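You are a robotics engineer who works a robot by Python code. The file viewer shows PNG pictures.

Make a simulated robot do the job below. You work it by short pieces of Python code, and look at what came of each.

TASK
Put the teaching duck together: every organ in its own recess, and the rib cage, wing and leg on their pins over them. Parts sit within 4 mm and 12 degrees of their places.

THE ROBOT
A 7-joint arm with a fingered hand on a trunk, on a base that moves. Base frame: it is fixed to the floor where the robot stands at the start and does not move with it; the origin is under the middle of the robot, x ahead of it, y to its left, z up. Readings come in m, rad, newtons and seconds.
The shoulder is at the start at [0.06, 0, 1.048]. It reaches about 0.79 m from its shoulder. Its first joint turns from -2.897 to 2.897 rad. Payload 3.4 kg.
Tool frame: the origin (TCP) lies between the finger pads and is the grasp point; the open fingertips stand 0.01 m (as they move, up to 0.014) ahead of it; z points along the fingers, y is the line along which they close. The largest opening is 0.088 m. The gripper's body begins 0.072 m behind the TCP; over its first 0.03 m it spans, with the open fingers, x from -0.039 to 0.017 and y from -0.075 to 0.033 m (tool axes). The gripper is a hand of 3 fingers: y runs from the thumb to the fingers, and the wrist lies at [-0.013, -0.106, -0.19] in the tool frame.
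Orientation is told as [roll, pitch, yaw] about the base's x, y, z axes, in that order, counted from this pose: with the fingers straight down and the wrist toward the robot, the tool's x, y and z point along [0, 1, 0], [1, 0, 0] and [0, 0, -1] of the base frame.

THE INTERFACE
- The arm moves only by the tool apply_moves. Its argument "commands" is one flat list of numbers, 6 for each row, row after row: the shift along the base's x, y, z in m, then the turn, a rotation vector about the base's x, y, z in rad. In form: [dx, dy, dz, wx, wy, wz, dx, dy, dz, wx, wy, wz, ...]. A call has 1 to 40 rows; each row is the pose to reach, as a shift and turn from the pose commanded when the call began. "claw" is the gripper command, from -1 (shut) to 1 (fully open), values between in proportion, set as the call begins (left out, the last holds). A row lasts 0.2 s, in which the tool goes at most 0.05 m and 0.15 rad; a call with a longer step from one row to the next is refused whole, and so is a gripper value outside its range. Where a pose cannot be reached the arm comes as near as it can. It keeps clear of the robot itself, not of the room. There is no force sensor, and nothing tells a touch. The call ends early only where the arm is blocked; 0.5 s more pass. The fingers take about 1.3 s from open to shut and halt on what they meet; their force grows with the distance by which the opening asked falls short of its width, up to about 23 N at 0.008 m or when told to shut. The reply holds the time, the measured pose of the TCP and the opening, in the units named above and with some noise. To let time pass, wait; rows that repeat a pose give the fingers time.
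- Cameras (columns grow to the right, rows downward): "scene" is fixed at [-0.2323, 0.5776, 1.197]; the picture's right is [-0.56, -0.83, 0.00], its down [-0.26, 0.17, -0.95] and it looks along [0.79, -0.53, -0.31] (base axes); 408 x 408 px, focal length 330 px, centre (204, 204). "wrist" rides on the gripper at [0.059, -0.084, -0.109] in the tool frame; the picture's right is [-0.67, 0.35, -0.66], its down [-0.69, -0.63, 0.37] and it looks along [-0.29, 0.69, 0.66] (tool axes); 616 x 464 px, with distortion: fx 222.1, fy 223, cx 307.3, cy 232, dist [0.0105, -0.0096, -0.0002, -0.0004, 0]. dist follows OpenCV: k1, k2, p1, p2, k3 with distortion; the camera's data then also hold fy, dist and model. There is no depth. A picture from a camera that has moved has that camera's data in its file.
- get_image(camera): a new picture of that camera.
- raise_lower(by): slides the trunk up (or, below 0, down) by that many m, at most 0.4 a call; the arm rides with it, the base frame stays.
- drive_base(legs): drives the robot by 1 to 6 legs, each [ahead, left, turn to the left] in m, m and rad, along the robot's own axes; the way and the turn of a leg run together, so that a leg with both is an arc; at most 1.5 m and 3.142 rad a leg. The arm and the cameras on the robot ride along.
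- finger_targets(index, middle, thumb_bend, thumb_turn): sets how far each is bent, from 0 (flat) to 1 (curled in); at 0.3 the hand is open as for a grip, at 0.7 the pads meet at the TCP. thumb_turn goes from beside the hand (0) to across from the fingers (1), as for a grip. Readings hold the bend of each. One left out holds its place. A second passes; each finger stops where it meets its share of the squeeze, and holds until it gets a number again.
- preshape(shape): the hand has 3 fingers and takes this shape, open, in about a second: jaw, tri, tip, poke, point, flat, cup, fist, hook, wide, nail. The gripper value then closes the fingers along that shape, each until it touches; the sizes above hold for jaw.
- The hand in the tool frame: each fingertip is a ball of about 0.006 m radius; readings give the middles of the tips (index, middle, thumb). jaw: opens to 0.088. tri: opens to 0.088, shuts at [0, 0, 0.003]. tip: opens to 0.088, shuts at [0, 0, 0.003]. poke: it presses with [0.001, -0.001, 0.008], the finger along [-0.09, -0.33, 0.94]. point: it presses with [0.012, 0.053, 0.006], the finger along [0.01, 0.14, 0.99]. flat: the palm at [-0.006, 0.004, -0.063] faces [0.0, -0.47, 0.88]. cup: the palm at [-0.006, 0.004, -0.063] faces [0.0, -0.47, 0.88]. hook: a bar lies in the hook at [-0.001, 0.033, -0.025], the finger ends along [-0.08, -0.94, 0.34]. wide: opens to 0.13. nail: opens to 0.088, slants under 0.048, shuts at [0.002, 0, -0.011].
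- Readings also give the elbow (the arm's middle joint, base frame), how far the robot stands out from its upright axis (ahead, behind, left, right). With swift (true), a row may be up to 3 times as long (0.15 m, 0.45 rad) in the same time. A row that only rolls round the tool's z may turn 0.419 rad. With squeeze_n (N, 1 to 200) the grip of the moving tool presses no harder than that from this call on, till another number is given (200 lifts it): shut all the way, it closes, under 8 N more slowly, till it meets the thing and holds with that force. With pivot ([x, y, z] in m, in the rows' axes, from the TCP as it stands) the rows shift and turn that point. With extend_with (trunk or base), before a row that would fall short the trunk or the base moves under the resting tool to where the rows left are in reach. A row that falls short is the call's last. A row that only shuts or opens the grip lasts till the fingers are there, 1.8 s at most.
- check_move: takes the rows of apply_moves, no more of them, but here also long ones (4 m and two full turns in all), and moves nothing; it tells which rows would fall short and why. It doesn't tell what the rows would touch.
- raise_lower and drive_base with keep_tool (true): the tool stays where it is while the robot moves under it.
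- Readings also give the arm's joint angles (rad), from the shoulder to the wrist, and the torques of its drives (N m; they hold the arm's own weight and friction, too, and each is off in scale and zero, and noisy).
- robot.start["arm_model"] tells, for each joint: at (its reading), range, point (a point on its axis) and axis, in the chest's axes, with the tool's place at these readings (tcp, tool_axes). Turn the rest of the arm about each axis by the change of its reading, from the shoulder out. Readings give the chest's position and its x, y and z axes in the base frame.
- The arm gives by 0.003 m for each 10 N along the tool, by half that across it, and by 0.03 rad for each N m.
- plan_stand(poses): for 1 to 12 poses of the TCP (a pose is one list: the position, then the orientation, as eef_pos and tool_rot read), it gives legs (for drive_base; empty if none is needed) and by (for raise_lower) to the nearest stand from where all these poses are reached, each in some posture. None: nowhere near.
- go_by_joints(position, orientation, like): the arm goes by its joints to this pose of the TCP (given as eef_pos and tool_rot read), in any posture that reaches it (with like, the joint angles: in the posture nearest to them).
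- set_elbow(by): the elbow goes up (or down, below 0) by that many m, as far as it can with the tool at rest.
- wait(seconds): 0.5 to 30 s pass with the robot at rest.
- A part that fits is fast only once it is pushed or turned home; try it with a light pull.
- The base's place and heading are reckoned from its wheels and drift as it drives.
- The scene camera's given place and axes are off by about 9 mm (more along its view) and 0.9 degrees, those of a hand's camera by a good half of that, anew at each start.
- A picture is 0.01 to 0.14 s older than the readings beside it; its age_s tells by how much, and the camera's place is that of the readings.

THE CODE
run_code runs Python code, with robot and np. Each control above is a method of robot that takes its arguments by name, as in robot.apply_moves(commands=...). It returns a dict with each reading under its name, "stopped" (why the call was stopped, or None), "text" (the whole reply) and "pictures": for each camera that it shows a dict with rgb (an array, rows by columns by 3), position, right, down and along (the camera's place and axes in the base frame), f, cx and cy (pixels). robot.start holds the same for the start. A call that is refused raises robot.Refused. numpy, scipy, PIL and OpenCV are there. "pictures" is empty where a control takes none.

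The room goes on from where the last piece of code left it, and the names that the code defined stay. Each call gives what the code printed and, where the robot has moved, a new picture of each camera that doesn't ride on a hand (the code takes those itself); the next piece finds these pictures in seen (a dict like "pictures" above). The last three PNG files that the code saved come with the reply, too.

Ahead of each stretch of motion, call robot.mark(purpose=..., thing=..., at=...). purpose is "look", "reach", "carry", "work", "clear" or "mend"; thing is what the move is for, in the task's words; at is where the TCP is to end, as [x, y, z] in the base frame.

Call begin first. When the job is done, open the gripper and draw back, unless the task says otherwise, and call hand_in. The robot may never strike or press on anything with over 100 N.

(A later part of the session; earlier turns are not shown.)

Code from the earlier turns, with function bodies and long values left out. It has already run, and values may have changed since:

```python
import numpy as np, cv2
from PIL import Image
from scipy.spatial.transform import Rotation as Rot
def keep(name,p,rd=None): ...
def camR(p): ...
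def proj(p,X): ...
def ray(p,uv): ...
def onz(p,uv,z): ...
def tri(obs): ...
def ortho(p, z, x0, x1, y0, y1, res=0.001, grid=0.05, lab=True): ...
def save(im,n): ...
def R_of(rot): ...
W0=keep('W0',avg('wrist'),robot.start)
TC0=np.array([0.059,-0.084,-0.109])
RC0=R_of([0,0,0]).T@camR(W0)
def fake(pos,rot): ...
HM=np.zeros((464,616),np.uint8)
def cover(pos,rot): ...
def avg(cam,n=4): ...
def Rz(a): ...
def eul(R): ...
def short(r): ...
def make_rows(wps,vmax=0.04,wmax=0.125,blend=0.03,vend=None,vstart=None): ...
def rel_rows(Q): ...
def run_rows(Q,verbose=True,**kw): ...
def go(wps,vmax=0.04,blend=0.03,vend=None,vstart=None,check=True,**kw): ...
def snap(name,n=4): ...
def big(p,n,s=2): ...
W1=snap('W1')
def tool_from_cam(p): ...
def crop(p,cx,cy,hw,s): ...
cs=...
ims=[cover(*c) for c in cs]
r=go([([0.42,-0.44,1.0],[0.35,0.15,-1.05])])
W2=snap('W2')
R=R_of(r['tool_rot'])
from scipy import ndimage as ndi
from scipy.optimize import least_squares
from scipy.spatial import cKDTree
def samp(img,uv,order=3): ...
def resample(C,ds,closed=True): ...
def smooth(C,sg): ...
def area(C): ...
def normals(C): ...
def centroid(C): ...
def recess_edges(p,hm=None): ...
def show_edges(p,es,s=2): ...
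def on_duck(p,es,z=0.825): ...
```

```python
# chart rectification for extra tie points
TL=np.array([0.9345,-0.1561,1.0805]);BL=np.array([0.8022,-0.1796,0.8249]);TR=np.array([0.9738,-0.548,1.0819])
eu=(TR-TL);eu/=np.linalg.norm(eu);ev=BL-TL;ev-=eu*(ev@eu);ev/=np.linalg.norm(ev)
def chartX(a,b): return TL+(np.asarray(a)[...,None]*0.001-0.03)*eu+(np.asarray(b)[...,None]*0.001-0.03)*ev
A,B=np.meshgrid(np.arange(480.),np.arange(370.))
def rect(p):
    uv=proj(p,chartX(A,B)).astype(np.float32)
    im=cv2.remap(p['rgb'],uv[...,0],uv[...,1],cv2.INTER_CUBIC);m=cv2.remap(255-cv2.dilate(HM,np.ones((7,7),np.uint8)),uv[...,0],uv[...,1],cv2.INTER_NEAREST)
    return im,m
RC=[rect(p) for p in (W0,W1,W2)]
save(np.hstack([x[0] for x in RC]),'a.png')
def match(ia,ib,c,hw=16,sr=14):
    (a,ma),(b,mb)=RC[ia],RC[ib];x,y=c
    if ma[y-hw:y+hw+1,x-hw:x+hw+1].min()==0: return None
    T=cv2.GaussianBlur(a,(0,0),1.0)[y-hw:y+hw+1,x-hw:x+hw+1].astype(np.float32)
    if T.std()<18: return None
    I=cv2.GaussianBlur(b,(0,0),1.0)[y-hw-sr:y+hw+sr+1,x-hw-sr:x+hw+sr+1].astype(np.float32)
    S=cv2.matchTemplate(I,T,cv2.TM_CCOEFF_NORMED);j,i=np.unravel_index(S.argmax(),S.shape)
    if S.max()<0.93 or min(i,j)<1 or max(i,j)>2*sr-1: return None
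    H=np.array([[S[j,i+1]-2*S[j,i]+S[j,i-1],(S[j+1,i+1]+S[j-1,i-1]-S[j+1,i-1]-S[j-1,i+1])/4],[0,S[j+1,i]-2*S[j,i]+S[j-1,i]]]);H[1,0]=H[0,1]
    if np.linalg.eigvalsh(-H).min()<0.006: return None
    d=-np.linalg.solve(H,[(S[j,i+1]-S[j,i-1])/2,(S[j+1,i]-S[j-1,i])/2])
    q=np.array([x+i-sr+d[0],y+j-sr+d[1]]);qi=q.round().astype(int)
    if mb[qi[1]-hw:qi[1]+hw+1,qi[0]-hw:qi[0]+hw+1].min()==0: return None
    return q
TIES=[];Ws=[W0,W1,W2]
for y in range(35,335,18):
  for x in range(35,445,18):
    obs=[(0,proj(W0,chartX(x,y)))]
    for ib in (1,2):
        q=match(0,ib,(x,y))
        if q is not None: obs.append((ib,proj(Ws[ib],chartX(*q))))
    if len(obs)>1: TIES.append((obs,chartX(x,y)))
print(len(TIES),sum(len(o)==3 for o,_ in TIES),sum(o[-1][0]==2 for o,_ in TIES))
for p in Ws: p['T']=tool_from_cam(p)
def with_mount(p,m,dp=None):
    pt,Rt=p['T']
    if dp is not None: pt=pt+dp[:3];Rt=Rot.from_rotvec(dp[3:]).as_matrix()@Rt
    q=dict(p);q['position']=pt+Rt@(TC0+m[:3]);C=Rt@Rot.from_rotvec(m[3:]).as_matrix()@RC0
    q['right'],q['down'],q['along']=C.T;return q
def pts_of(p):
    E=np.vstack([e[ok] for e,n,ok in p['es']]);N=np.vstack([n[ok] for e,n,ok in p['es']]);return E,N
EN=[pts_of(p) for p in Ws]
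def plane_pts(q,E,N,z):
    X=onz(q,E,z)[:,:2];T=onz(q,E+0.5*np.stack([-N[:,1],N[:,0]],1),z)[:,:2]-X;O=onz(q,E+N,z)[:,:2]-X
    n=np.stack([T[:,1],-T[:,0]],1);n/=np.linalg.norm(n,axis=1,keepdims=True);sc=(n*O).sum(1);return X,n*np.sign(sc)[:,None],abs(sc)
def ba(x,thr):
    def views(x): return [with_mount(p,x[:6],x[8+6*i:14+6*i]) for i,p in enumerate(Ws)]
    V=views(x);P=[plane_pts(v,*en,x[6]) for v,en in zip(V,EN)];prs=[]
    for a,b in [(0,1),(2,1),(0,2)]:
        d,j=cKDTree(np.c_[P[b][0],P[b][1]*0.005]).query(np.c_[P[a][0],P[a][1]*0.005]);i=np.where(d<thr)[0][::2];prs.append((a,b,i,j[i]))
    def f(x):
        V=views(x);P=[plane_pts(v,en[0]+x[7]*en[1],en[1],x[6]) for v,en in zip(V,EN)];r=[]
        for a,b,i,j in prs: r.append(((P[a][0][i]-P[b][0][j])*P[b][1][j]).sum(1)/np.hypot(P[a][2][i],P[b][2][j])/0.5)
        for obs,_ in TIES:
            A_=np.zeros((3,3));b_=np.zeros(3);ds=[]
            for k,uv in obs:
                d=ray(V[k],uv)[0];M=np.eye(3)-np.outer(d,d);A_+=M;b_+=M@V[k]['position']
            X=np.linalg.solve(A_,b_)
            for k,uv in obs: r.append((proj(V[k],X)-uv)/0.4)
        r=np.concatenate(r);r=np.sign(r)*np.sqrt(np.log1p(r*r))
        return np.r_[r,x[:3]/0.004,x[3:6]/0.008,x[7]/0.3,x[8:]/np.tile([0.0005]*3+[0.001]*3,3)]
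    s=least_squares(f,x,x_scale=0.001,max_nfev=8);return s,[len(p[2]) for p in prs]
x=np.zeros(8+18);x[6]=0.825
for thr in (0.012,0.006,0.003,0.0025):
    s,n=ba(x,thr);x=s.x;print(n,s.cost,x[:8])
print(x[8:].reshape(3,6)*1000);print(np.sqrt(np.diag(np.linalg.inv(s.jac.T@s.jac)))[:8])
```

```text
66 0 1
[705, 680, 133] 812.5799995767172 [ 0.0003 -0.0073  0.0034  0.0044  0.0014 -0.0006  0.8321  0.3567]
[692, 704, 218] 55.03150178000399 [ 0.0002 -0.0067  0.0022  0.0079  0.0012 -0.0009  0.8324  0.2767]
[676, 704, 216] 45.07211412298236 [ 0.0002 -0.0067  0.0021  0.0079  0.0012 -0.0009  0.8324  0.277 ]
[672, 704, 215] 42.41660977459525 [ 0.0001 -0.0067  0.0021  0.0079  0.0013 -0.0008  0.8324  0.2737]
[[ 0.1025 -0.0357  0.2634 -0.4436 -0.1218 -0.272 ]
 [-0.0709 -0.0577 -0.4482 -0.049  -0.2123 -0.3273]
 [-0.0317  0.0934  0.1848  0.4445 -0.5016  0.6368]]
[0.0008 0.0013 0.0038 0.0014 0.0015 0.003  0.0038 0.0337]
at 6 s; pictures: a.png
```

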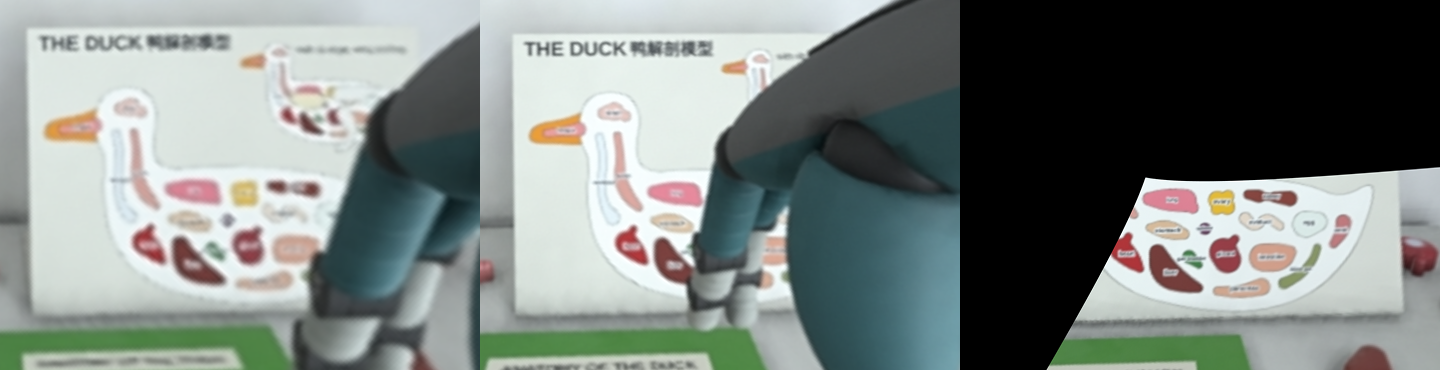

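```python
XBA=x.copy();MNT=x[:6].copy();ZT=x[6]
def tips_overlay(p,m,tips,dz=(0,),cols=((255,0,0),(0,255,0),(0,0,255))):
    ims=[];pt,Rt=p['T']
    for c,ids in [((335,220),[0,1]),((275,340),[2])]:
        im=crop(p,c[0],c[1],30,11)
        for z,col in zip(dz,cols):
          q=with_mount(p,m+np.array([0,0,z,0,0,0]))
          for i in ids:
            X=pt+Rt@np.array(tips[i])
            sph=np.random.randn(3000,3);sph=X+0.006*sph/np.linalg.norm(sph,axis=1,keepdims=True)
            h=cv2.convexHull(((proj(q,sph)-np.array(c)+30)*11).astype(np.int32));cv2.polylines(im,[h],True,col,1)
        ims.append(im)
    return np.hstack(ims)
save(np.vstack([tips_overlay(p,MNT,r['fingertips'],(0,0.003,-0.003)) for p in (W2,W0)]),'a.png')
```

```text
at 6 s; pictures: a.png
```

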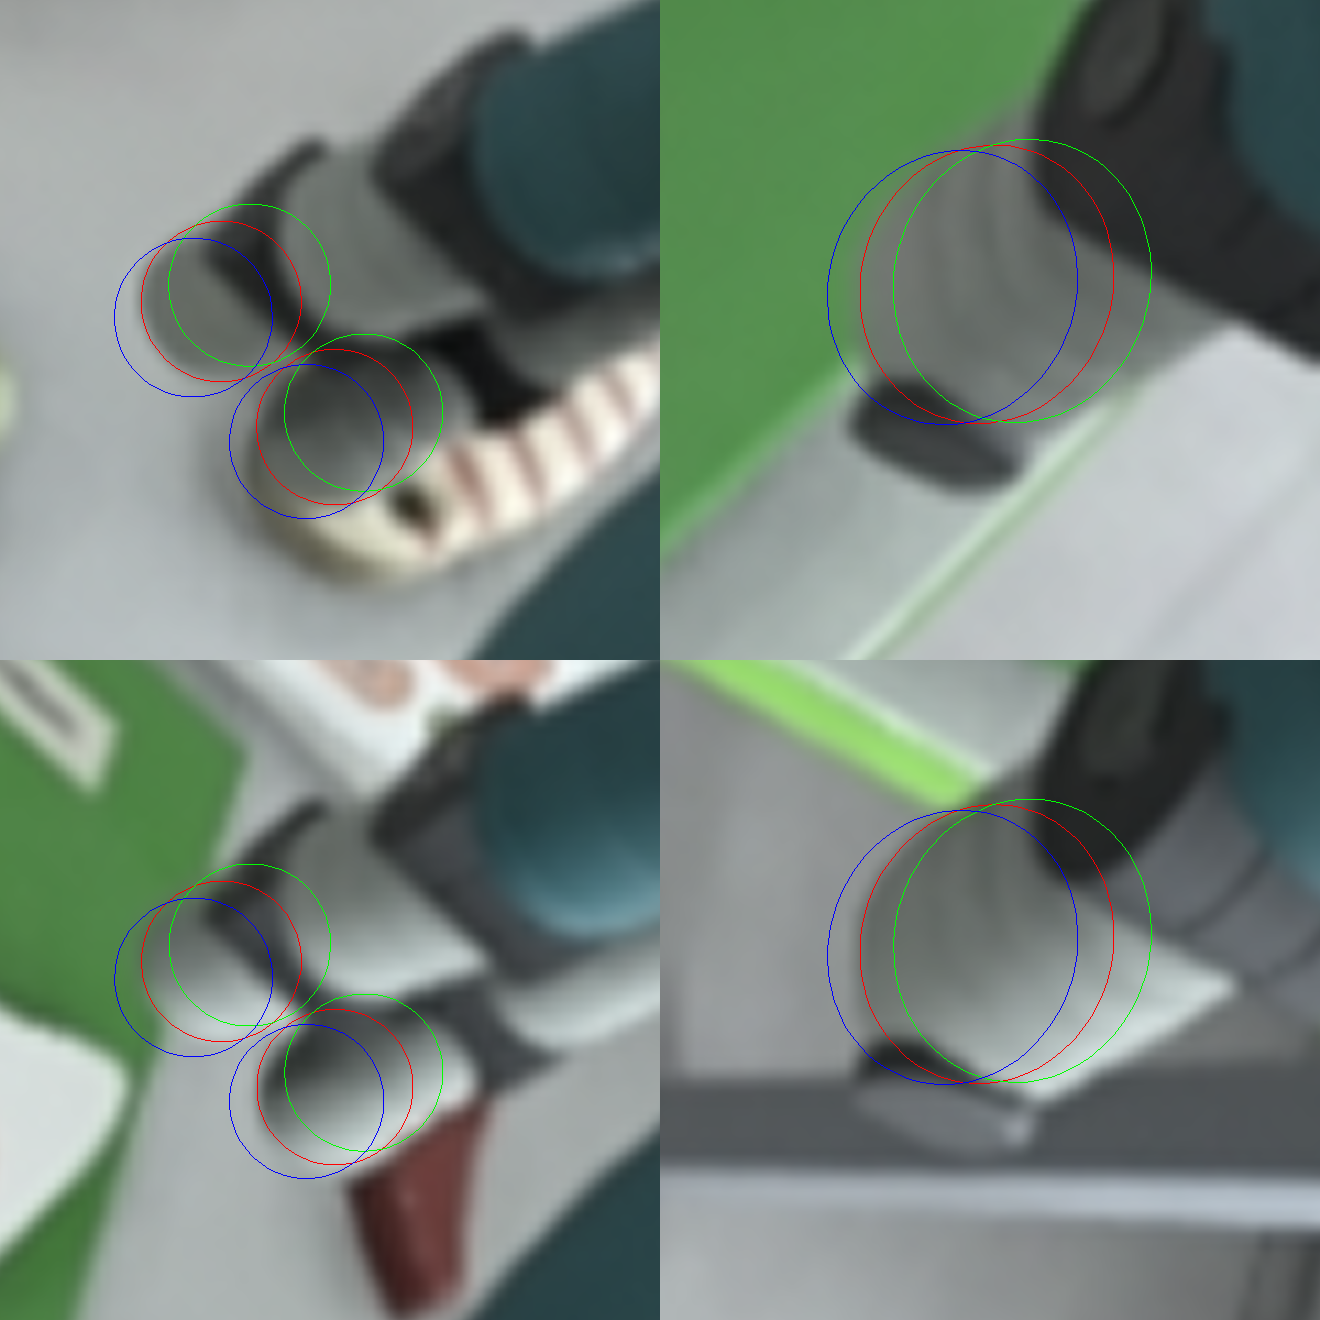

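```python
MNT[2]-=0.0004;ZT+=0.0004
def cal(p,dp=None):
    if 'T' not in p: p['T']=tool_from_cam(p)
    return with_mount(p,MNT,dp)
V0,V1,V2=[cal(p,XBA[8+6*i:14+6*i]) for i,p in enumerate(Ws)]
# heights
def t2(n,*obs): X,e=tri([(v,(np.array(uv)+0.5)/s-0.5) for v,uv,s in obs]);print(n,X,e);return X
t2('label TR',(V1,(938,688),3),(V2,(235,287),2),(V0,(824+440,689+100),4))
t2('label BR',(V1,(921,709),3),(V2,(252,314),2),(V0,(817+440,708+100),4))
t2('board back right',(V1,(997,706),3),(V2,(276,244),2))
t2('board front right',(V1,(387,929),2),(V2,(568,617),2))
t2('tail tip',(V1,(898,838),3),(V2,(533,64+500),3))
t2('tail pin top',(V1,(800,704),3),(V2,(276,133+500),3),(V0,(751+440,723+100),4))
t2('tail pin base',(V1,(770,724),3),(V2,(315,177+500),3),(V0,(724+440,740+100),4))
t2('pin1 top',(V1,(205,146),3),(V0,(289+440,377+100),4))
t2('pin1 base',(V1,(214,226),3),(V0,(271+440,428+100),4))
t2('chart BL',(V1,(823,450),3),(V0,(681+440,478+100),4))
save(ortho(V1,ZT,0.38,0.78,-0.43,0.2,0.0004,0.05),'a.png')
save(ortho(V0,ZT,0.38,0.78,-0.43,0.2,0.0004,0.05),'b.png')
save(np.hstack([crop(W1,70,65,25,10),crop(W1,40,283,25,10),crop(W2,100,220,25,10)]),'c.png')
```

```text
label TR [ 0.765  -0.3664  0.8149] [array([0.2, 0.2]), array([0.1, 0.3]), array([ 0.1, -0.2])]
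label BR [ 0.7316 -0.3685  0.8199] [array([0.1, 0.2]), array([-1. , -0.7]), array([-0.1,  0.4])]
board back right [ 0.809  -0.4071  0.8161] [array([-0.1,  0.2]), array([-0.2, -0.4])]
board front right [ 0.4068 -0.4594  0.8326] [array([ 5.1, -5.2]), array([1.4, 3.8])]
tail tip [ 0.6366 -0.4116  0.8377] [array([ 0.3, -0.2]), array([0.2, 0.4])]
tail pin top [ 0.6101 -0.3183  0.8668] [array([0.3, 0.4]), array([0.2, 0.5]), array([ 0. , -0.3])]
tail pin base [ 0.6099 -0.3183  0.8374] [array([0.2, 0.4]), array([-1.5, -0.5]), array([-0.1,  0.4])]
pin1 top [ 0.5309 -0.0289  0.8711] [array([ 0.1, -0.5]), array([-0.1,  0.3])]
pin1 base [ 0.5325 -0.0289  0.8344] [array([-0.2,  0.3]), array([ 0.1, -0.2])]
chart BL [ 0.8166 -0.1715  0.81  ] [array([ 0.2, -0.2]), array([-0.1,  0.2])]
at 6 s; pictures: a.png, b.png, c.png
```

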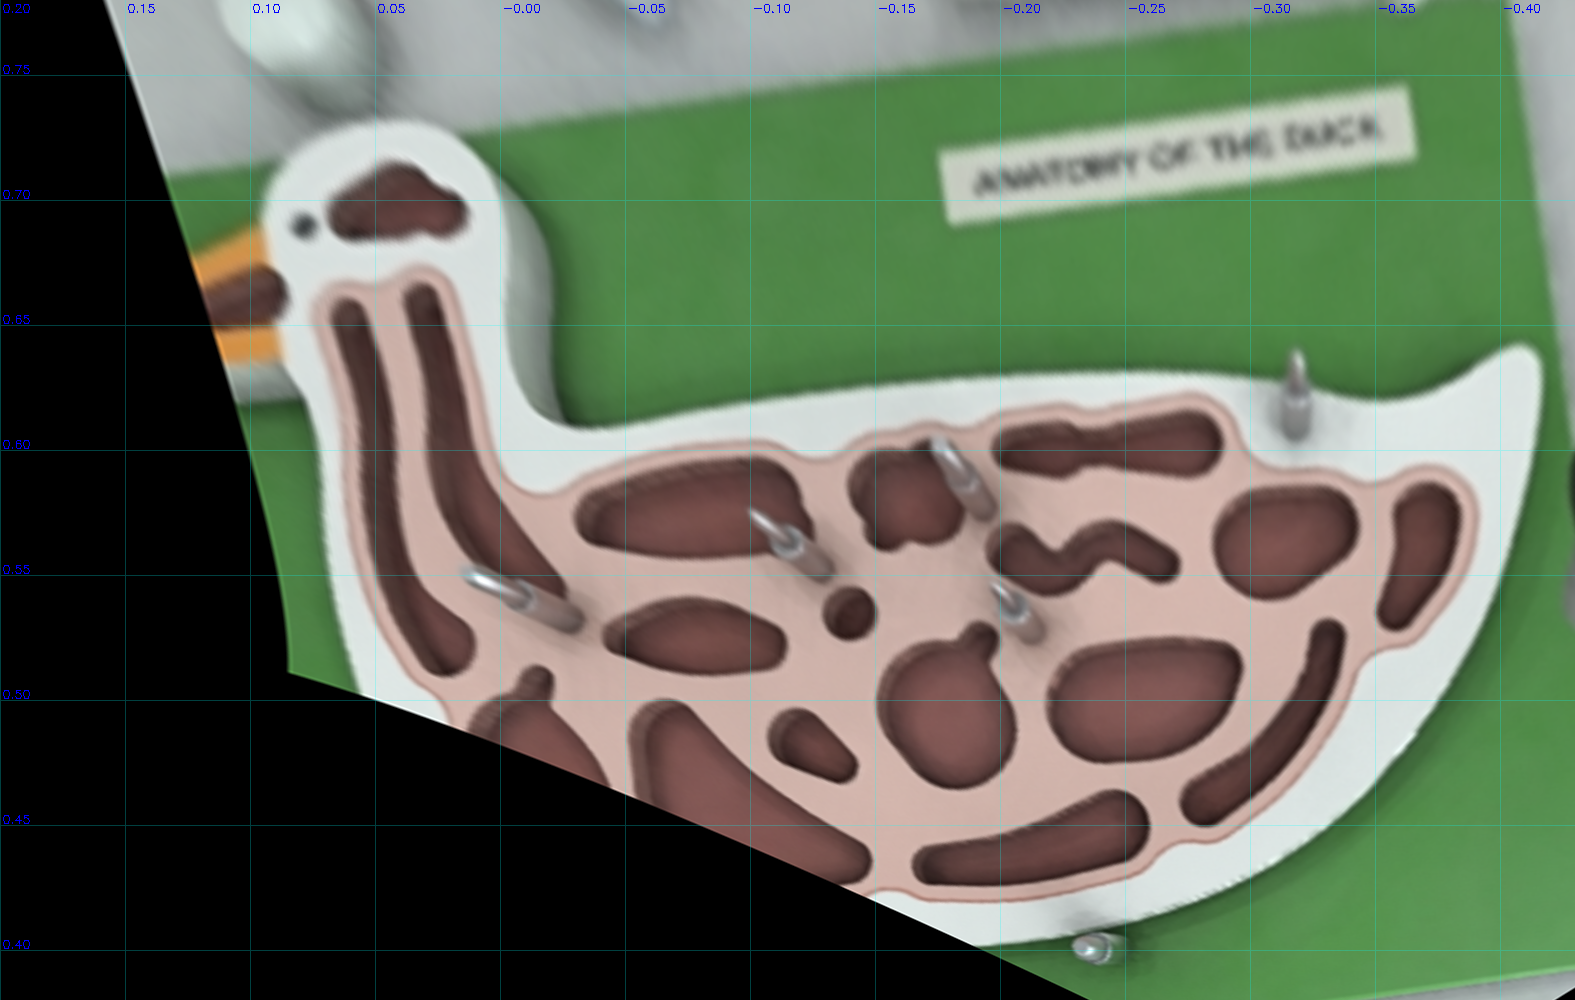

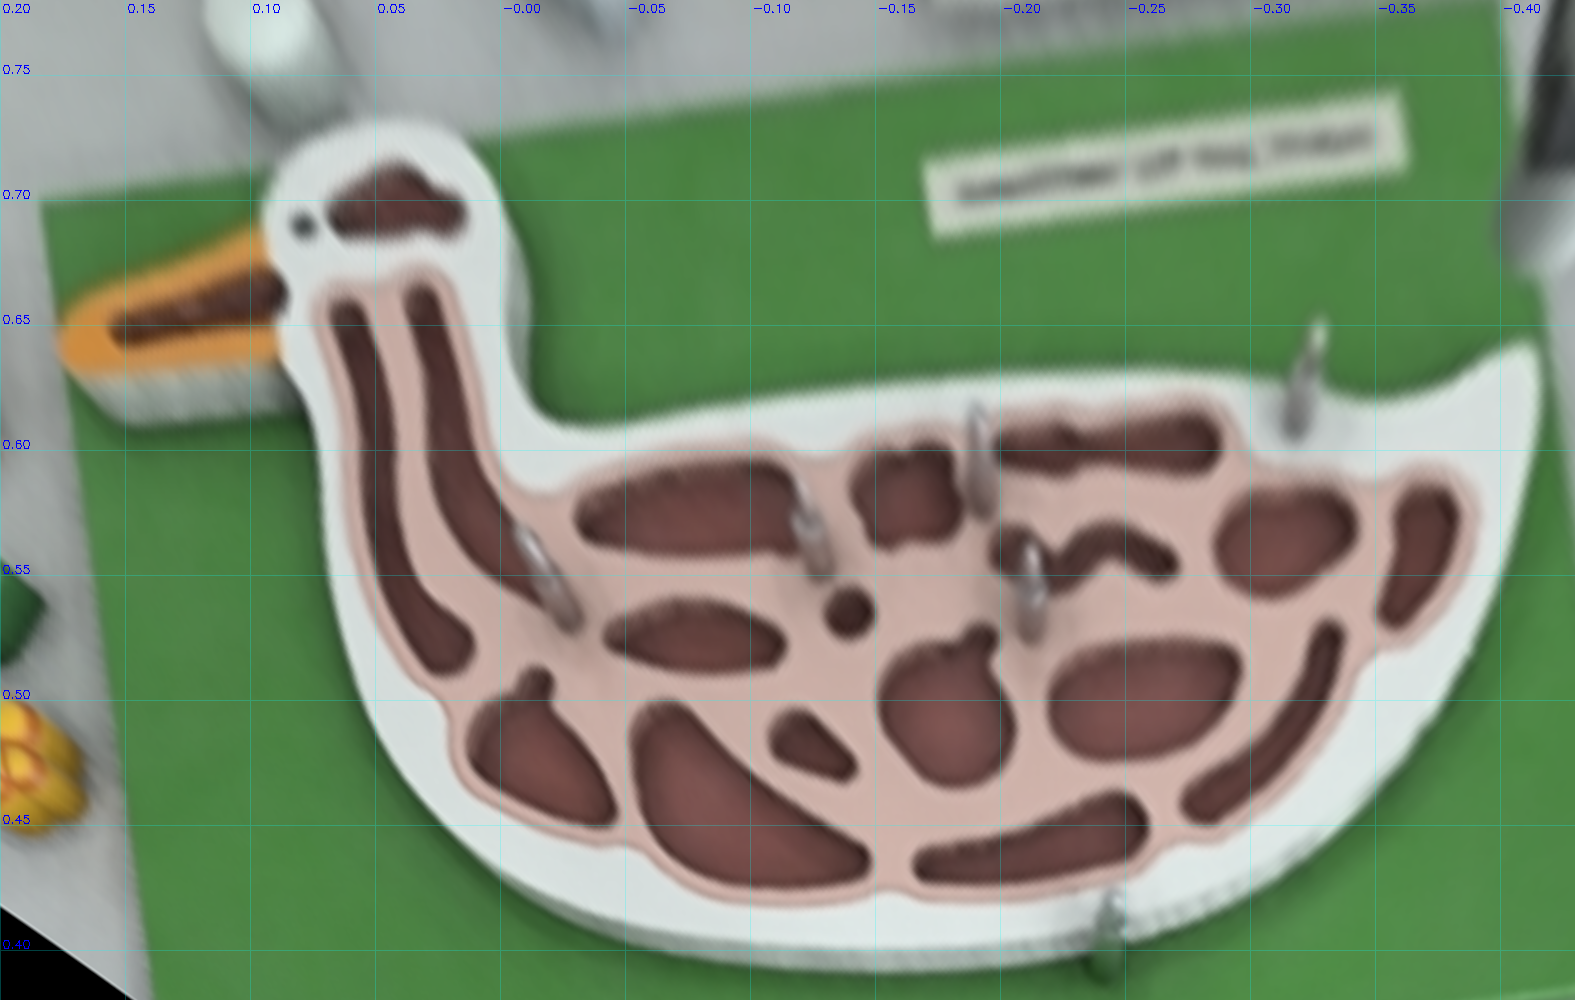

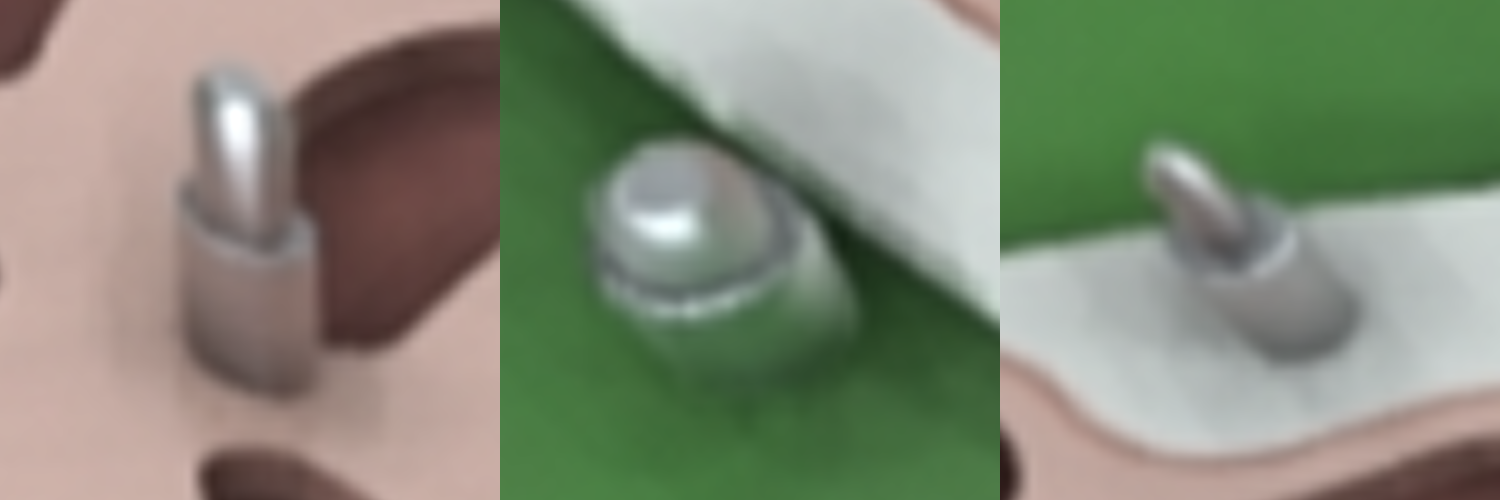

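```python
def px2xy(u,v): return np.array([0.78-v*0.0004,0.2-u*0.0004])
SEED=dict(tongue=(200,315),brain=(395,205),trachea=(378,450),esoph=(452,470),lung=(690,510),ovary=(905,497),kidney=(1150,443),oviduct=(1110,540),egg=(1280,540),cloaca=(1425,550),stomach=(695,636),spleen=(849,613),heart=(535,760),liver=(720,820),gall=(808,745),gizzard=(948,715),intestine=(1140,700),pancreas=(1050,850),cecum=(1280,745))
PINS=np.array([px2xy(572,621),px2xy(820,567),px2xy(983,506),px2xy(1031,628),px2xy(1297,426),[0.401,-0.243]])
print(PINS)
def pinmask(v):
    m=np.zeros((464,616),np.uint8);a=np.linspace(0,2*np.pi,20)
    for P in PINS:
        X=np.vstack([np.c_[P[0]+r*np.cos(a),P[1]+r*np.sin(a),np.full(20,z)] for r,z in[(0.0065,ZT),(0.0065,0.852),(0.004,0.871)]])
        uv=proj(v,X)
        if uv.min()>-300 and uv.max()<900: cv2.fillPoly(m,[cv2.convexHull(uv.round().astype(np.int32))],255)
    return m
o0=ortho(V0,ZT,0.38,0.78,-0.43,0.2,0.0004,0).astype(float)
m=((o0[...,0]<150)&(o0[...,1]<110)&(o0[...,0]>o0[...,1]*1.15)).astype(np.uint8)
lab,_=ndi.label(cv2.morphologyEx(m,cv2.MORPH_OPEN,cv2.getStructuringElement(cv2.MORPH_ELLIPSE,(13,13))))
REC={}
for n,(u,v) in SEED.items():
    c=max(cv2.findContours((lab==lab[v,u]).astype(np.uint8),cv2.RETR_EXTERNAL,cv2.CHAIN_APPROX_NONE)[0],key=len)[:,0]
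    C=px2xy(c[:,0],c[:,1]).T;C=smooth(resample(C,0.001),1.5)
    REC[n]=C if area(C)>0 else C[::-1]
def rim_meas(v,C,block,rng=3.0,z=None):
    """for plane contour C: measured offset along normal (m), its sigma, valid"""
    z=ZT if z is None else z
    N=normals(C);X=np.c_[C,np.full(len(C),z)];U=proj(v,X)
    T=proj(v,X+0.0005*np.c_[-N[:,1],N[:,0],0*N[:,0]])-U;O=(proj(v,X+0.0005*np.c_[N,0*N[:,0]])-U)/0.0005
    n=np.stack([T[:,1],-T[:,0]],1);n/=np.linalg.norm(n,axis=1,keepdims=True)+1e-12;sc=(n*O).sum(1);n*=np.sign(sc)[:,None];sc=abs(sc)+1e-9
    if 'L' not in v: v['L']=ndi.spline_filter(v['rgb'].astype(float).mean(2),3)
    t=np.arange(-rng-1.2,rng+1.21,0.1);P=U[:,None]+n[:,None]*t[None,:,None]
    pr=ndi.map_coordinates(v['L'],[P[...,1].clip(0,463),P[...,0].clip(0,615)],order=3,prefilter=False,mode='nearest')
    g=ndi.gaussian_filter1d(pr,4,axis=1,order=1,mode='nearest');k=np.argmax(g[:,12:-12],1)+12
    off=t[k]+0.27;E=U+n*off[:,None];i=np.arange(len(C))
    ok=(g[i,k]>1.0)&(k>12)&(k<len(t)-13)&(E[:,0]>4)&(E[:,1]>4)&(E[:,0]<611)&(E[:,1]<459)
    for d in(-2,0,2): ok&=samp(block,(E+n*d).clip(0,615),0)==0
    return off/sc,0.3/sc,ok
def refine_map(views,names,it=3,rng=3.0):
    for n in names:
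        C=REC[n]
        for k in range(it):
            num=np.zeros(len(C));den=np.zeros(len(C))
            for v,bl in views:
                d,sg,ok=rim_meas(v,C,bl,rng);w=ok/sg**4;num+=w*d;den+=w
            good=den>0
            if good.sum()<10: break
            d=num/np.maximum(den,1e-9);i=np.arange(len(C));d=np.interp(i,i[good],d[good],period=len(C))
            d=ndi.median_filter(d,5,mode='wrap');C=C+normals(C)*smooth(d,1.5)[:,None]
            C=resample(C,0.001);C1=smooth(C,1.5);C=C1+smooth(C-C1,1.5)
        REC[n]=C
HMD=cv2.dilate(HM,np.ones((7,7),np.uint8))
MAPV=[(v,pinmask(v)|HMD) for v in (V0,V1,V2)]
refine_map(MAPV,REC)
def draw_xy(im,C,x1,y1,res,col=(0,255,0),closed=True):
    cv2.polylines(im,[(np.c_[(y1-C[:,1])/res,(x1-C[:,0])/res]*16).round().astype(np.int32)],closed,col,1,cv2.LINE_AA,4)
def showmap(v,n):
    im=ortho(v,ZT,0.38,0.78,-0.43,0.2,0.0004,0)
    for C in REC.values(): draw_xy(im,C,0.78,0.2,0.0004)
    save(im,n)
showmap(V1,'a.png')
for n,C in REC.items(): print(n,centroid(C),np.round(np.array(cv2.minAreaRect((C*1000).astype(np.float32))[1]),1))
# chart rectified, from the closest view
im=cv2.remap(W2['rgb'],*proj(W2,chartX(*np.meshgrid(np.arange(140,440,0.22),np.arange(175,325,0.22)))).astype(np.float32).transpose(2,0,1),cv2.INTER_CUBIC);save(im,'b.png')
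```

```text
[[ 0.5316 -0.0288]
 [ 0.5532 -0.128 ]
 [ 0.5776 -0.1932]
 [ 0.5288 -0.2124]
 [ 0.6096 -0.3188]
 [ 0.401  -0.243 ]]
tongue [0.6562 0.1177] [26. 74.]
brain [0.6975 0.0418] [32.4 57.2]
trachea [0.5783 0.043 ] [157.9  30.3]
esoph [0.5871 0.0077] [157.5  39.4]
lung [ 0.574  -0.0832] [110.1  47.9]
ovary [ 0.5819 -0.1654] [42.9 56.6]
kidney [ 0.6015 -0.2456] [28.3 94.2]
oviduct [ 0.5572 -0.2373] [28.6 66. ]
egg [ 0.5646 -0.3134] [46.6 59.9]
cloaca [ 0.5593 -0.3676] [28.3 62.2]
stomach [ 0.525  -0.0786] [74.8 32. ]
spleen [ 0.5347 -0.1397] [22.4 22. ]
heart [ 0.478  -0.0154] [72.3 46.5]
liver [ 0.4556 -0.0917] [113.5  52.4]
gall [ 0.4815 -0.1241] [40.  24.1]
gizzard [ 0.4964 -0.1795] [65.5 54.4]
intestine [ 0.5012 -0.2569] [49.9 80.7]
pancreas [ 0.4416 -0.2171] [30.3 97.1]
cecum [ 0.4859 -0.3083] [ 27.5 100.3]
at 6 s; pictures: a.png, b.png
```

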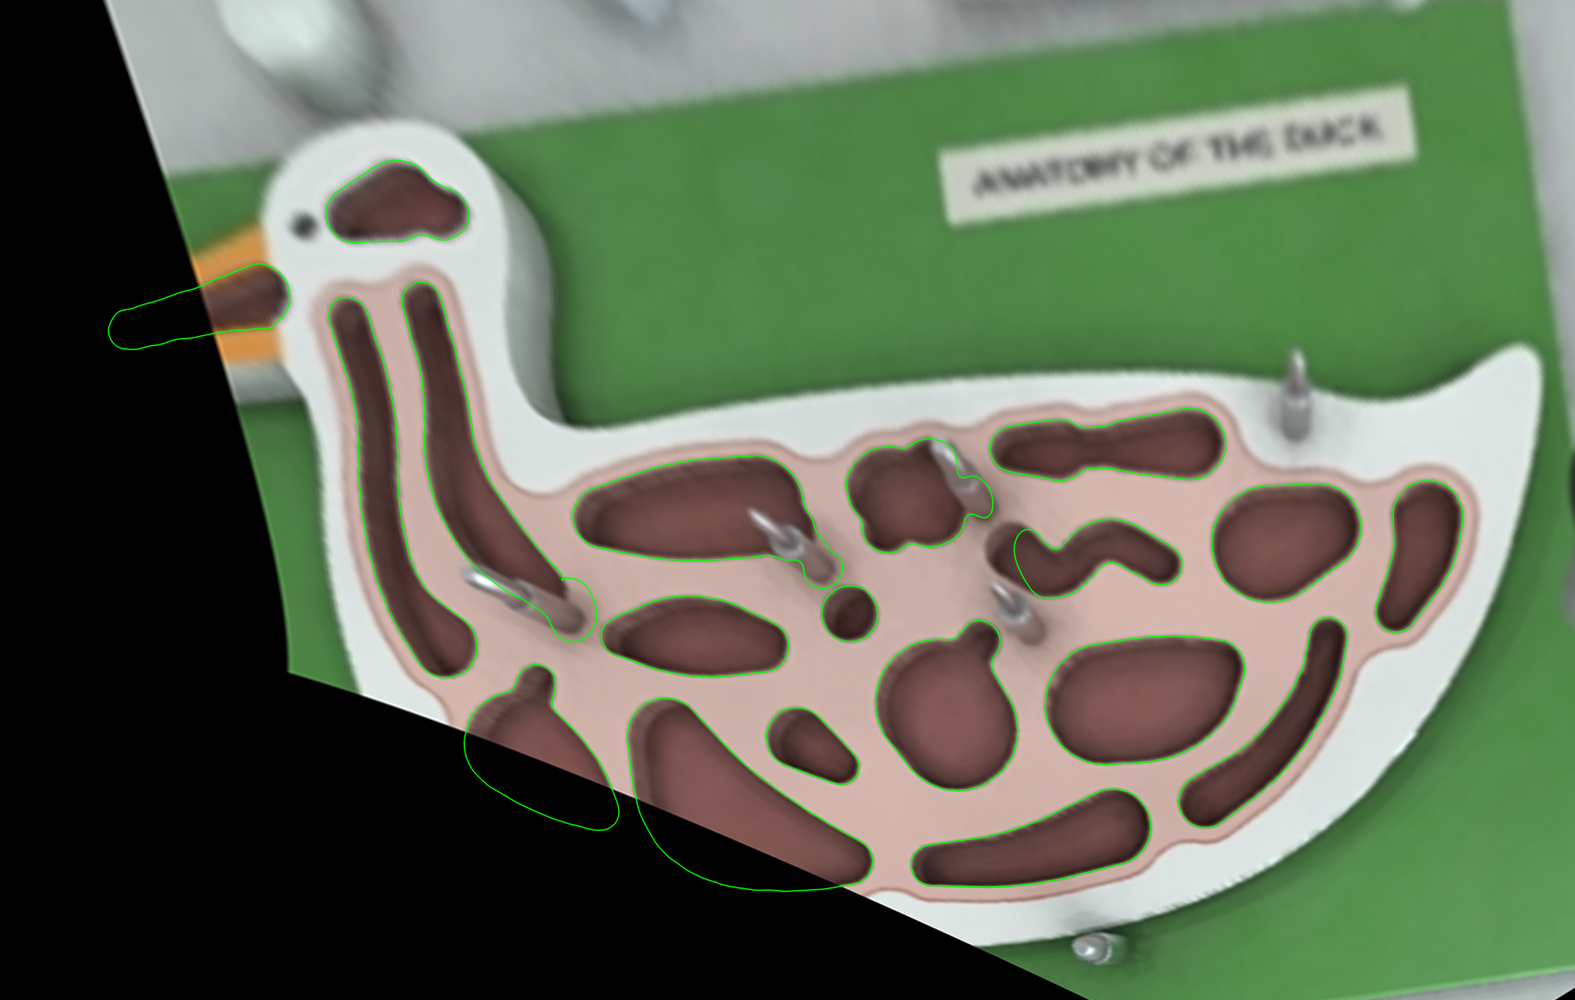

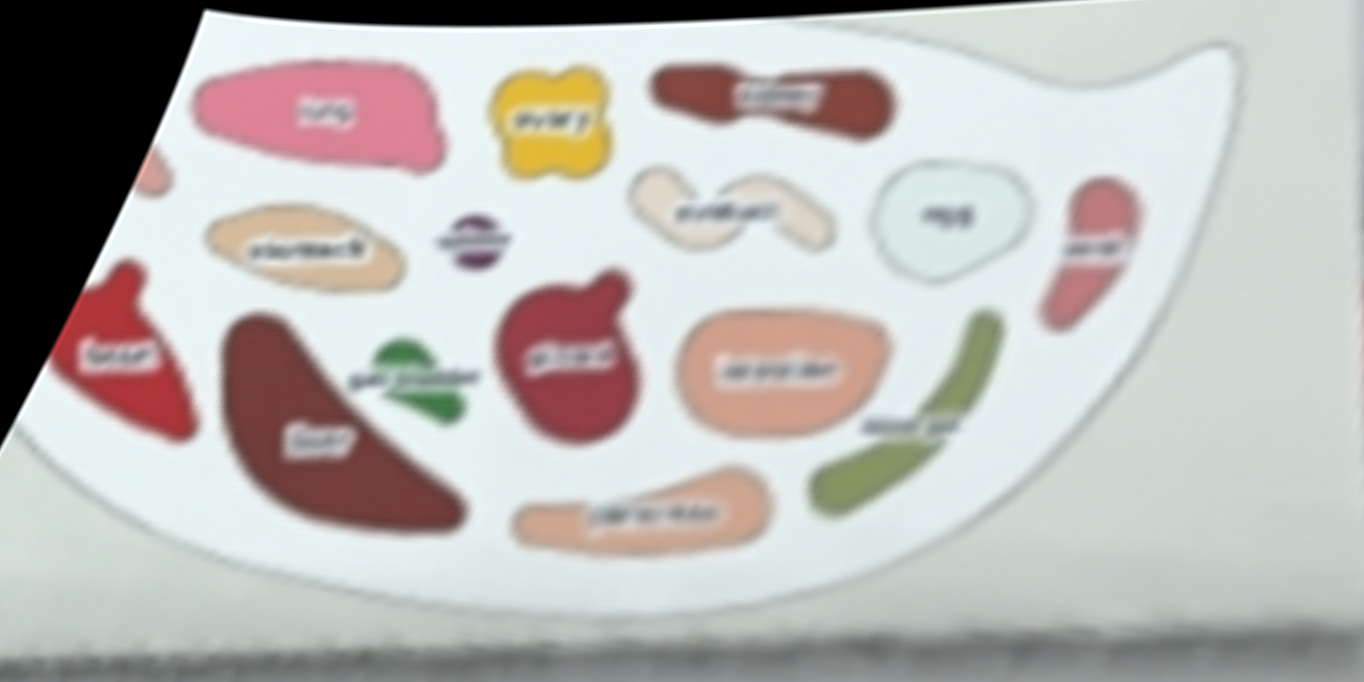

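```python
def poly_px(pts):
    C=np.array([px2xy(*p) for p in pts]);C=smooth(resample(C,0.001),1.5);return C if area(C)>0 else C[::-1]
REC['esoph']=poly_px([(421,282),(436,288),(450,325),(463,380),(473,440),(488,487),(525,530),(560,572),(568,592),(560,606),(543,607),(505,588),(465,560),(440,525),(428,475),(425,410),(415,350),(403,305),(407,288)])
REC['lung']=poly_px([(574,517),(585,493),(630,475),(700,460),(760,457),(785,466),(800,490),(806,515),(815,535),(812,553),(795,561),(770,557),(700,561),(640,556),(590,542)])
REC['ovary']=poly_px([(848,487),(856,463),(880,447),(905,447),(925,439),(945,441),(957,457),(960,485),(965,510),(960,533),(940,546),(912,543),(890,552),(870,545),(860,520)])
REC['oviduct']=poly_px([(986,550),(995,530),(1015,522),(1035,531),(1055,548),(1075,535),(1105,520),(1135,525),(1165,542),(1181,562),(1174,580),(1158,584),(1130,570),(1110,562),(1090,578),(1070,594),(1045,597),(1015,586),(995,571)])
refine_map(MAPV,['esoph','lung','ovary','oviduct'],it=2,rng=1.5)
showmap(V1,'a.png');a=np.array(Image.open('a.png'));showmap(V0,'a.png');b=np.array(Image.open('a.png'));save(np.vstack([a[260:700,300:1300],b[260:700,300:1300]]),'a.png')
save(np.vstack([np.hstack([crop(W2,224,140,32,7),crop(W2,278,224,32,7),crop(W2,310,170,32,7)]),np.hstack([crop(W1,299,388,45,448/90),crop(W1,259,443,20,448/40),crop(W1,364,397,40,448/80)])]),'b.png')
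```

```text
at 6 s; pictures: a.png, b.png
```

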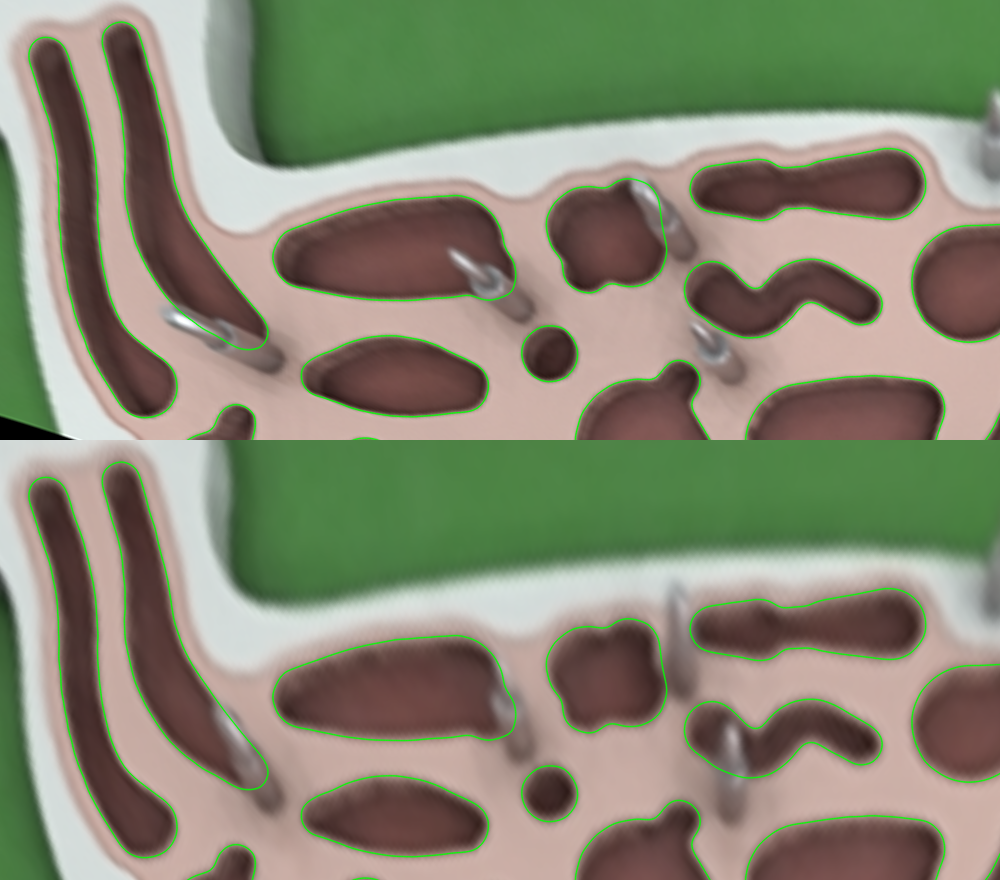

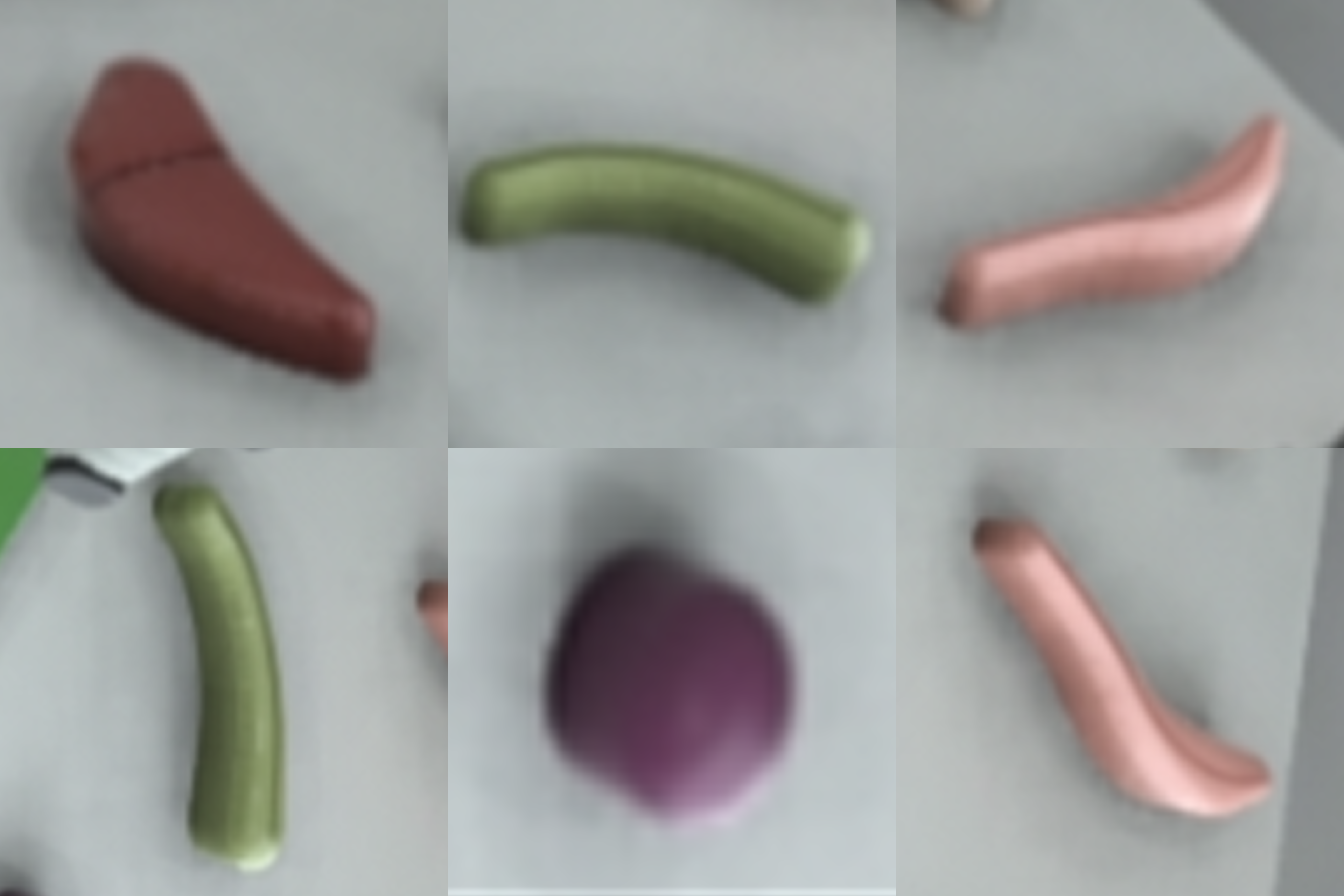

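```python
import contourpy
CEN={n:centroid(C) for n,C in REC.items()}
SDF={}
def make_sdf(n,C=None):
    C=REC[n]-CEN[n] if C is None else C
    res=0.0005;lo=C.min(0)-0.03;hi=C.max(0)+0.03
    xs=np.arange(lo[0],hi[0],res);ys=np.arange(lo[1],hi[1],res);G=np.stack(np.meshgrid(xs,ys,indexing='ij'),-1)
    D=resample(C,0.0002);d,j=cKDTree(D).query(G.reshape(-1,2))
    m=np.zeros(G.shape[:2],np.uint8);cv2.fillPoly(m,[((D-lo)[:,::-1]/res*16).round().astype(np.int32)],1,cv2.LINE_8,4)
    sg=np.where(d<0.001,np.sign(((G.reshape(-1,2)-D[j])*normals(D)[j]).sum(1)),1-2.0*m.ravel())
    S=(d*sg).reshape(G.shape[:2]);SDF[n]=(lo,res,S,contourpy.contour_generator(G[...,0],G[...,1],S));
    for k in [k for k in _SL if k[0]==n]: del _SL[k]
_SL={}
def sdf(n,P):
    lo,res,S,_=SDF[n];P=np.asarray(P);return ndi.map_coordinates(S,((P.reshape(-1,2)-lo)/res).T,order=1,mode='nearest').reshape(P.shape[:-1])
def level(n,e):
    k=(n,round(e,5))
    if k not in _SL:
        out=[]
        for C in SDF[n][3].lines(-e):
            if len(C)>8:
                C=resample(C[:-1],0.0008);out.append((C,normals(C)))
        _SL[k]=out
    return _SL[k]
for n in REC: make_sdf(n)
PHI=np.radians([15,30,45,60,75,90]);FR=np.linspace(0,1,11)
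def profile(s):
    c,H,rr,rh=s[:4]
    return np.r_[np.full(len(FR),c),c+rr*(1-np.cos(PHI))],np.r_[FR*(H-rh),H-rh+rh*np.sin(PHI)]
def silhouette(n,s,R,t,v,step=1.0):
    e,h=profile(s);e=np.round(e,4);L=[]
    for k in range(len(e)):
        for C,N in level(n,e[k]): L.append((C,N,k))
    U=[proj(v,np.c_[C,np.full(len(C),h[k])]@R.T+t) for C,N,k in L];A=np.vstack(U)
    if A.min()<-400 or A.max()>1000: return None
    lo=np.floor(A.min(0))-3;sz=((A.max(0)-lo+4)*4).astype(int);m=np.zeros((sz[1],sz[0]),np.uint8)
    for u in U: cv2.fillPoly(m,[((u-lo)*64).round().astype(np.int32)],1,cv2.LINE_8,4)
    c=max(cv2.findContours(m,cv2.RETR_EXTERNAL,cv2.CHAIN_APPROX_NONE)[0],key=len)[:,0]/4+lo
    c=smooth(resample(c,step),1.0);nn=normals(c)
    j=cKDTree(A).query(c+nn*1.0)[1]
    C=np.vstack([l[0] for l in L])[j];N=np.vstack([l[1] for l in L])[j];K=np.concatenate([np.full(len(l[0]),l[2]) for l in L])[j]
    return dict(u=c,n=nn,C=C,N=N,K=K,e=e[K])
def gen3(sl,s):
    e,h=profile(s);return np.c_[sl['C']+sl['N']*(sl['e']-e[sl['K']])[:,None],h[sl['K']]]
def feats(v):
    if 'F' not in v:
        lab=cv2.cvtColor(v['rgb'].astype(np.float32)/255,cv2.COLOR_RGB2Lab).astype(float)
        v['F']=[ndi.spline_filter(lab[...,k],3) for k in range(3)]
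    return v['F']
def edge_meas(v,sl,rng,block=None,wl=0.5,minstr=0.12):
    U,n=sl['u'],sl['n'];t=np.arange(-rng-1.5,rng+1.51,0.1);P=U[:,None]+n[:,None]*t[None,:,None];Hh,Ww=v['rgb'].shape[:2]
    pr=np.stack([ndi.map_coordinates(f,[P[...,1].clip(0,Hh-1),P[...,0].clip(0,Ww-1)],order=3,prefilter=False,mode='nearest')*w for f,w in zip(feats(v),(wl,1,1))],-1)
    pr=ndi.gaussian_filter1d(pr,0.7,axis=0,mode='wrap')
    g=np.linalg.norm(ndi.gaussian_filter1d(pr,4,axis=1,order=1,mode='nearest'),axis=2)
    pk=(g>=np.roll(g,1,1))&(g>np.roll(g,-1,1));pk[:,:14]=False;pk[:,-14:]=False
    sc=g*pk*np.exp(-0.5*(t/(rng*0.8))**2);k=sc.argmax(1);i=np.arange(len(U))
    ok=(sc[i,k]>0)&(g[i,k]>minstr);E=U+n*t[k][:,None]
    ok&=(E[:,0]>3)&(E[:,1]>3)&(E[:,0]<Ww-4)&(E[:,1]<Hh-4)
    if block is not None: ok&=(samp(block,E,0)==0)&(samp(block,U,0)==0)
    return E,ok,np.minimum(g[i,k]/0.4,1)
SH0=np.array([0.002,0.025,0.005,0.007]);ZB=0.804
def coarse(n,v,xy,s,zb,rad=0.1,thr=7):
    # chroma mask near the seed, search over the turn
    lab=cv2.cvtColor(v['rgb'].astype(np.float32)/255,cv2.COLOR_RGB2Lab);u=proj(v,[xy[0],xy[1],zb+0.012])
    ch=np.hypot(lab[...,1]+2.5,lab[...,2]);m=(ch>thr)
    if 'dist' in v: m&=HMD==0
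    lb,_=ndi.label(m);yy,xx=np.nonzero(m);k=np.argmin((xx-u[0])**2+(yy-u[1])**2);m=ndi.binary_fill_holes(lb==lb[yy[k],xx[k]])
    yy,xx=np.nonzero(m);c=np.array([xx.mean(),yy.mean()]);out=[]
    for th in np.radians(np.arange(-180,180,8)):
        t=np.r_[onz(v,c,zb+0.012)[:2],zb]
        for it in range(2):
            sl=silhouette(n,s,Rz(th),t,v);d=c-centroid(sl['u'])
            t[:2]+=(onz(v,c+d,zb+0.012)-onz(v,c,zb+0.012))[:2]
        mm=np.zeros(m.shape,np.uint8);cv2.fillPoly(mm,[((sl['u']+d)*16).round().astype(np.int32)],1,cv2.LINE_8,4)
        out.append(((m&(mm>0)).sum()/(m|(mm>0)).sum(),t[0],t[1],th))
    out=np.array(out);b=out[out[:,0].argmax()];o=out[abs((out[:,3]-b[3]+np.pi)%(2*np.pi)-np.pi)>0.8]
    print(n,b,'2nd',o[o[:,0].argmax()][[0,3]]);return b[1:]
POSE={}
for n,uv in dict(liver=(445,280),oviduct=(552,258),esoph=(620,348),cecum=(555,442),spleen=(599,530),stomach=(501,172),gizzard=(442,122)).items():
    POSE[n]=coarse(n,V2,onz(V2,np.array(uv)/2,ZB+0.012)[:2],SH0,ZB)
def overlay(v,sl,E=None,ok=None,size=440,pad=8):
    lo,hi=sl['u'].min(0),sl['u'].max(0);c=(lo+hi)/2;hw=(hi-lo).max()/2+pad;s=size/(2*hw)
    im=cv2.warpAffine(v['rgb'],np.array([[1/s,0,c[0]-hw],[0,1/s,c[1]-hw]]),(size,size),flags=cv2.INTER_CUBIC|cv2.WARP_INVERSE_MAP)
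    cv2.polylines(im,[((sl['u']-c+hw)*s*16).round().astype(np.int32)],True,(0,255,255),1,cv2.LINE_AA,4)
    if E is not None:
        for e in E[ok]: cv2.circle(im,tuple(((e-c+hw)*s).round().astype(int).tolist()),1,(255,255,0),-1)
    return im
def grid(ims,nc=4):
    ims=list(ims)+[np.zeros_like(ims[0])]*((-len(ims))%nc);return np.vstack([np.hstack(ims[i:i+nc]) for i in range(0,len(ims),nc)])
OBS=[(n,V2) for n in POSE]+[(n,V1) for n in ('oviduct','esoph','cecum','spleen')]
names=list(POSE)
y=np.r_[SH0,ZB,np.concatenate([POSE[n] for n in names])]
def Rt_of(y,n): i=5+3*names.index(n);return Rz(y[i+2]),np.array([y[i],y[i+1],y[4]])
for rng in (5,4,3,2,2,1.5,1.5):
    D=[]
    for n,v in OBS:
        sl=silhouette(n,y[:4],*Rt_of(y,n),v);E,ok,w=edge_meas(v,sl,rng,HMD);D.append((n,v,sl,E,ok,w*(0.3 if n in('gizzard',) else 1)))
    def f(y):
        r=[]
        for n,v,sl,E,ok,w in D:
            R,t=Rt_of(y,n);r.append((((proj(v,gen3(sl,y[:4])@R.T+t)-E)*sl['n']).sum(1)*w)[ok]/0.5)
        return np.r_[np.concatenate(r),(y[2:4]-SH0[2:])/0.002]
    s=least_squares(f,y,loss='cauchy',x_scale=np.r_[[0.001]*5,[0.001,0.001,0.02]*len(names)],max_nfev=15);y=s.x;print(y[:5],np.median(abs(s.fun))*0.5)
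print(y[5:].reshape(-1,3))
save(grid([overlay(v,sl,E,ok,380) for n,v,sl,E,ok,w in D]),'a.png')
```

```text
Traceback (most recent call last):
  File "code17", line 2, in <module>
    import contourpy
ModuleNotFoundError: No module named 'contourpy'
at 6 s; pictures: none, as the robot has not moved
```

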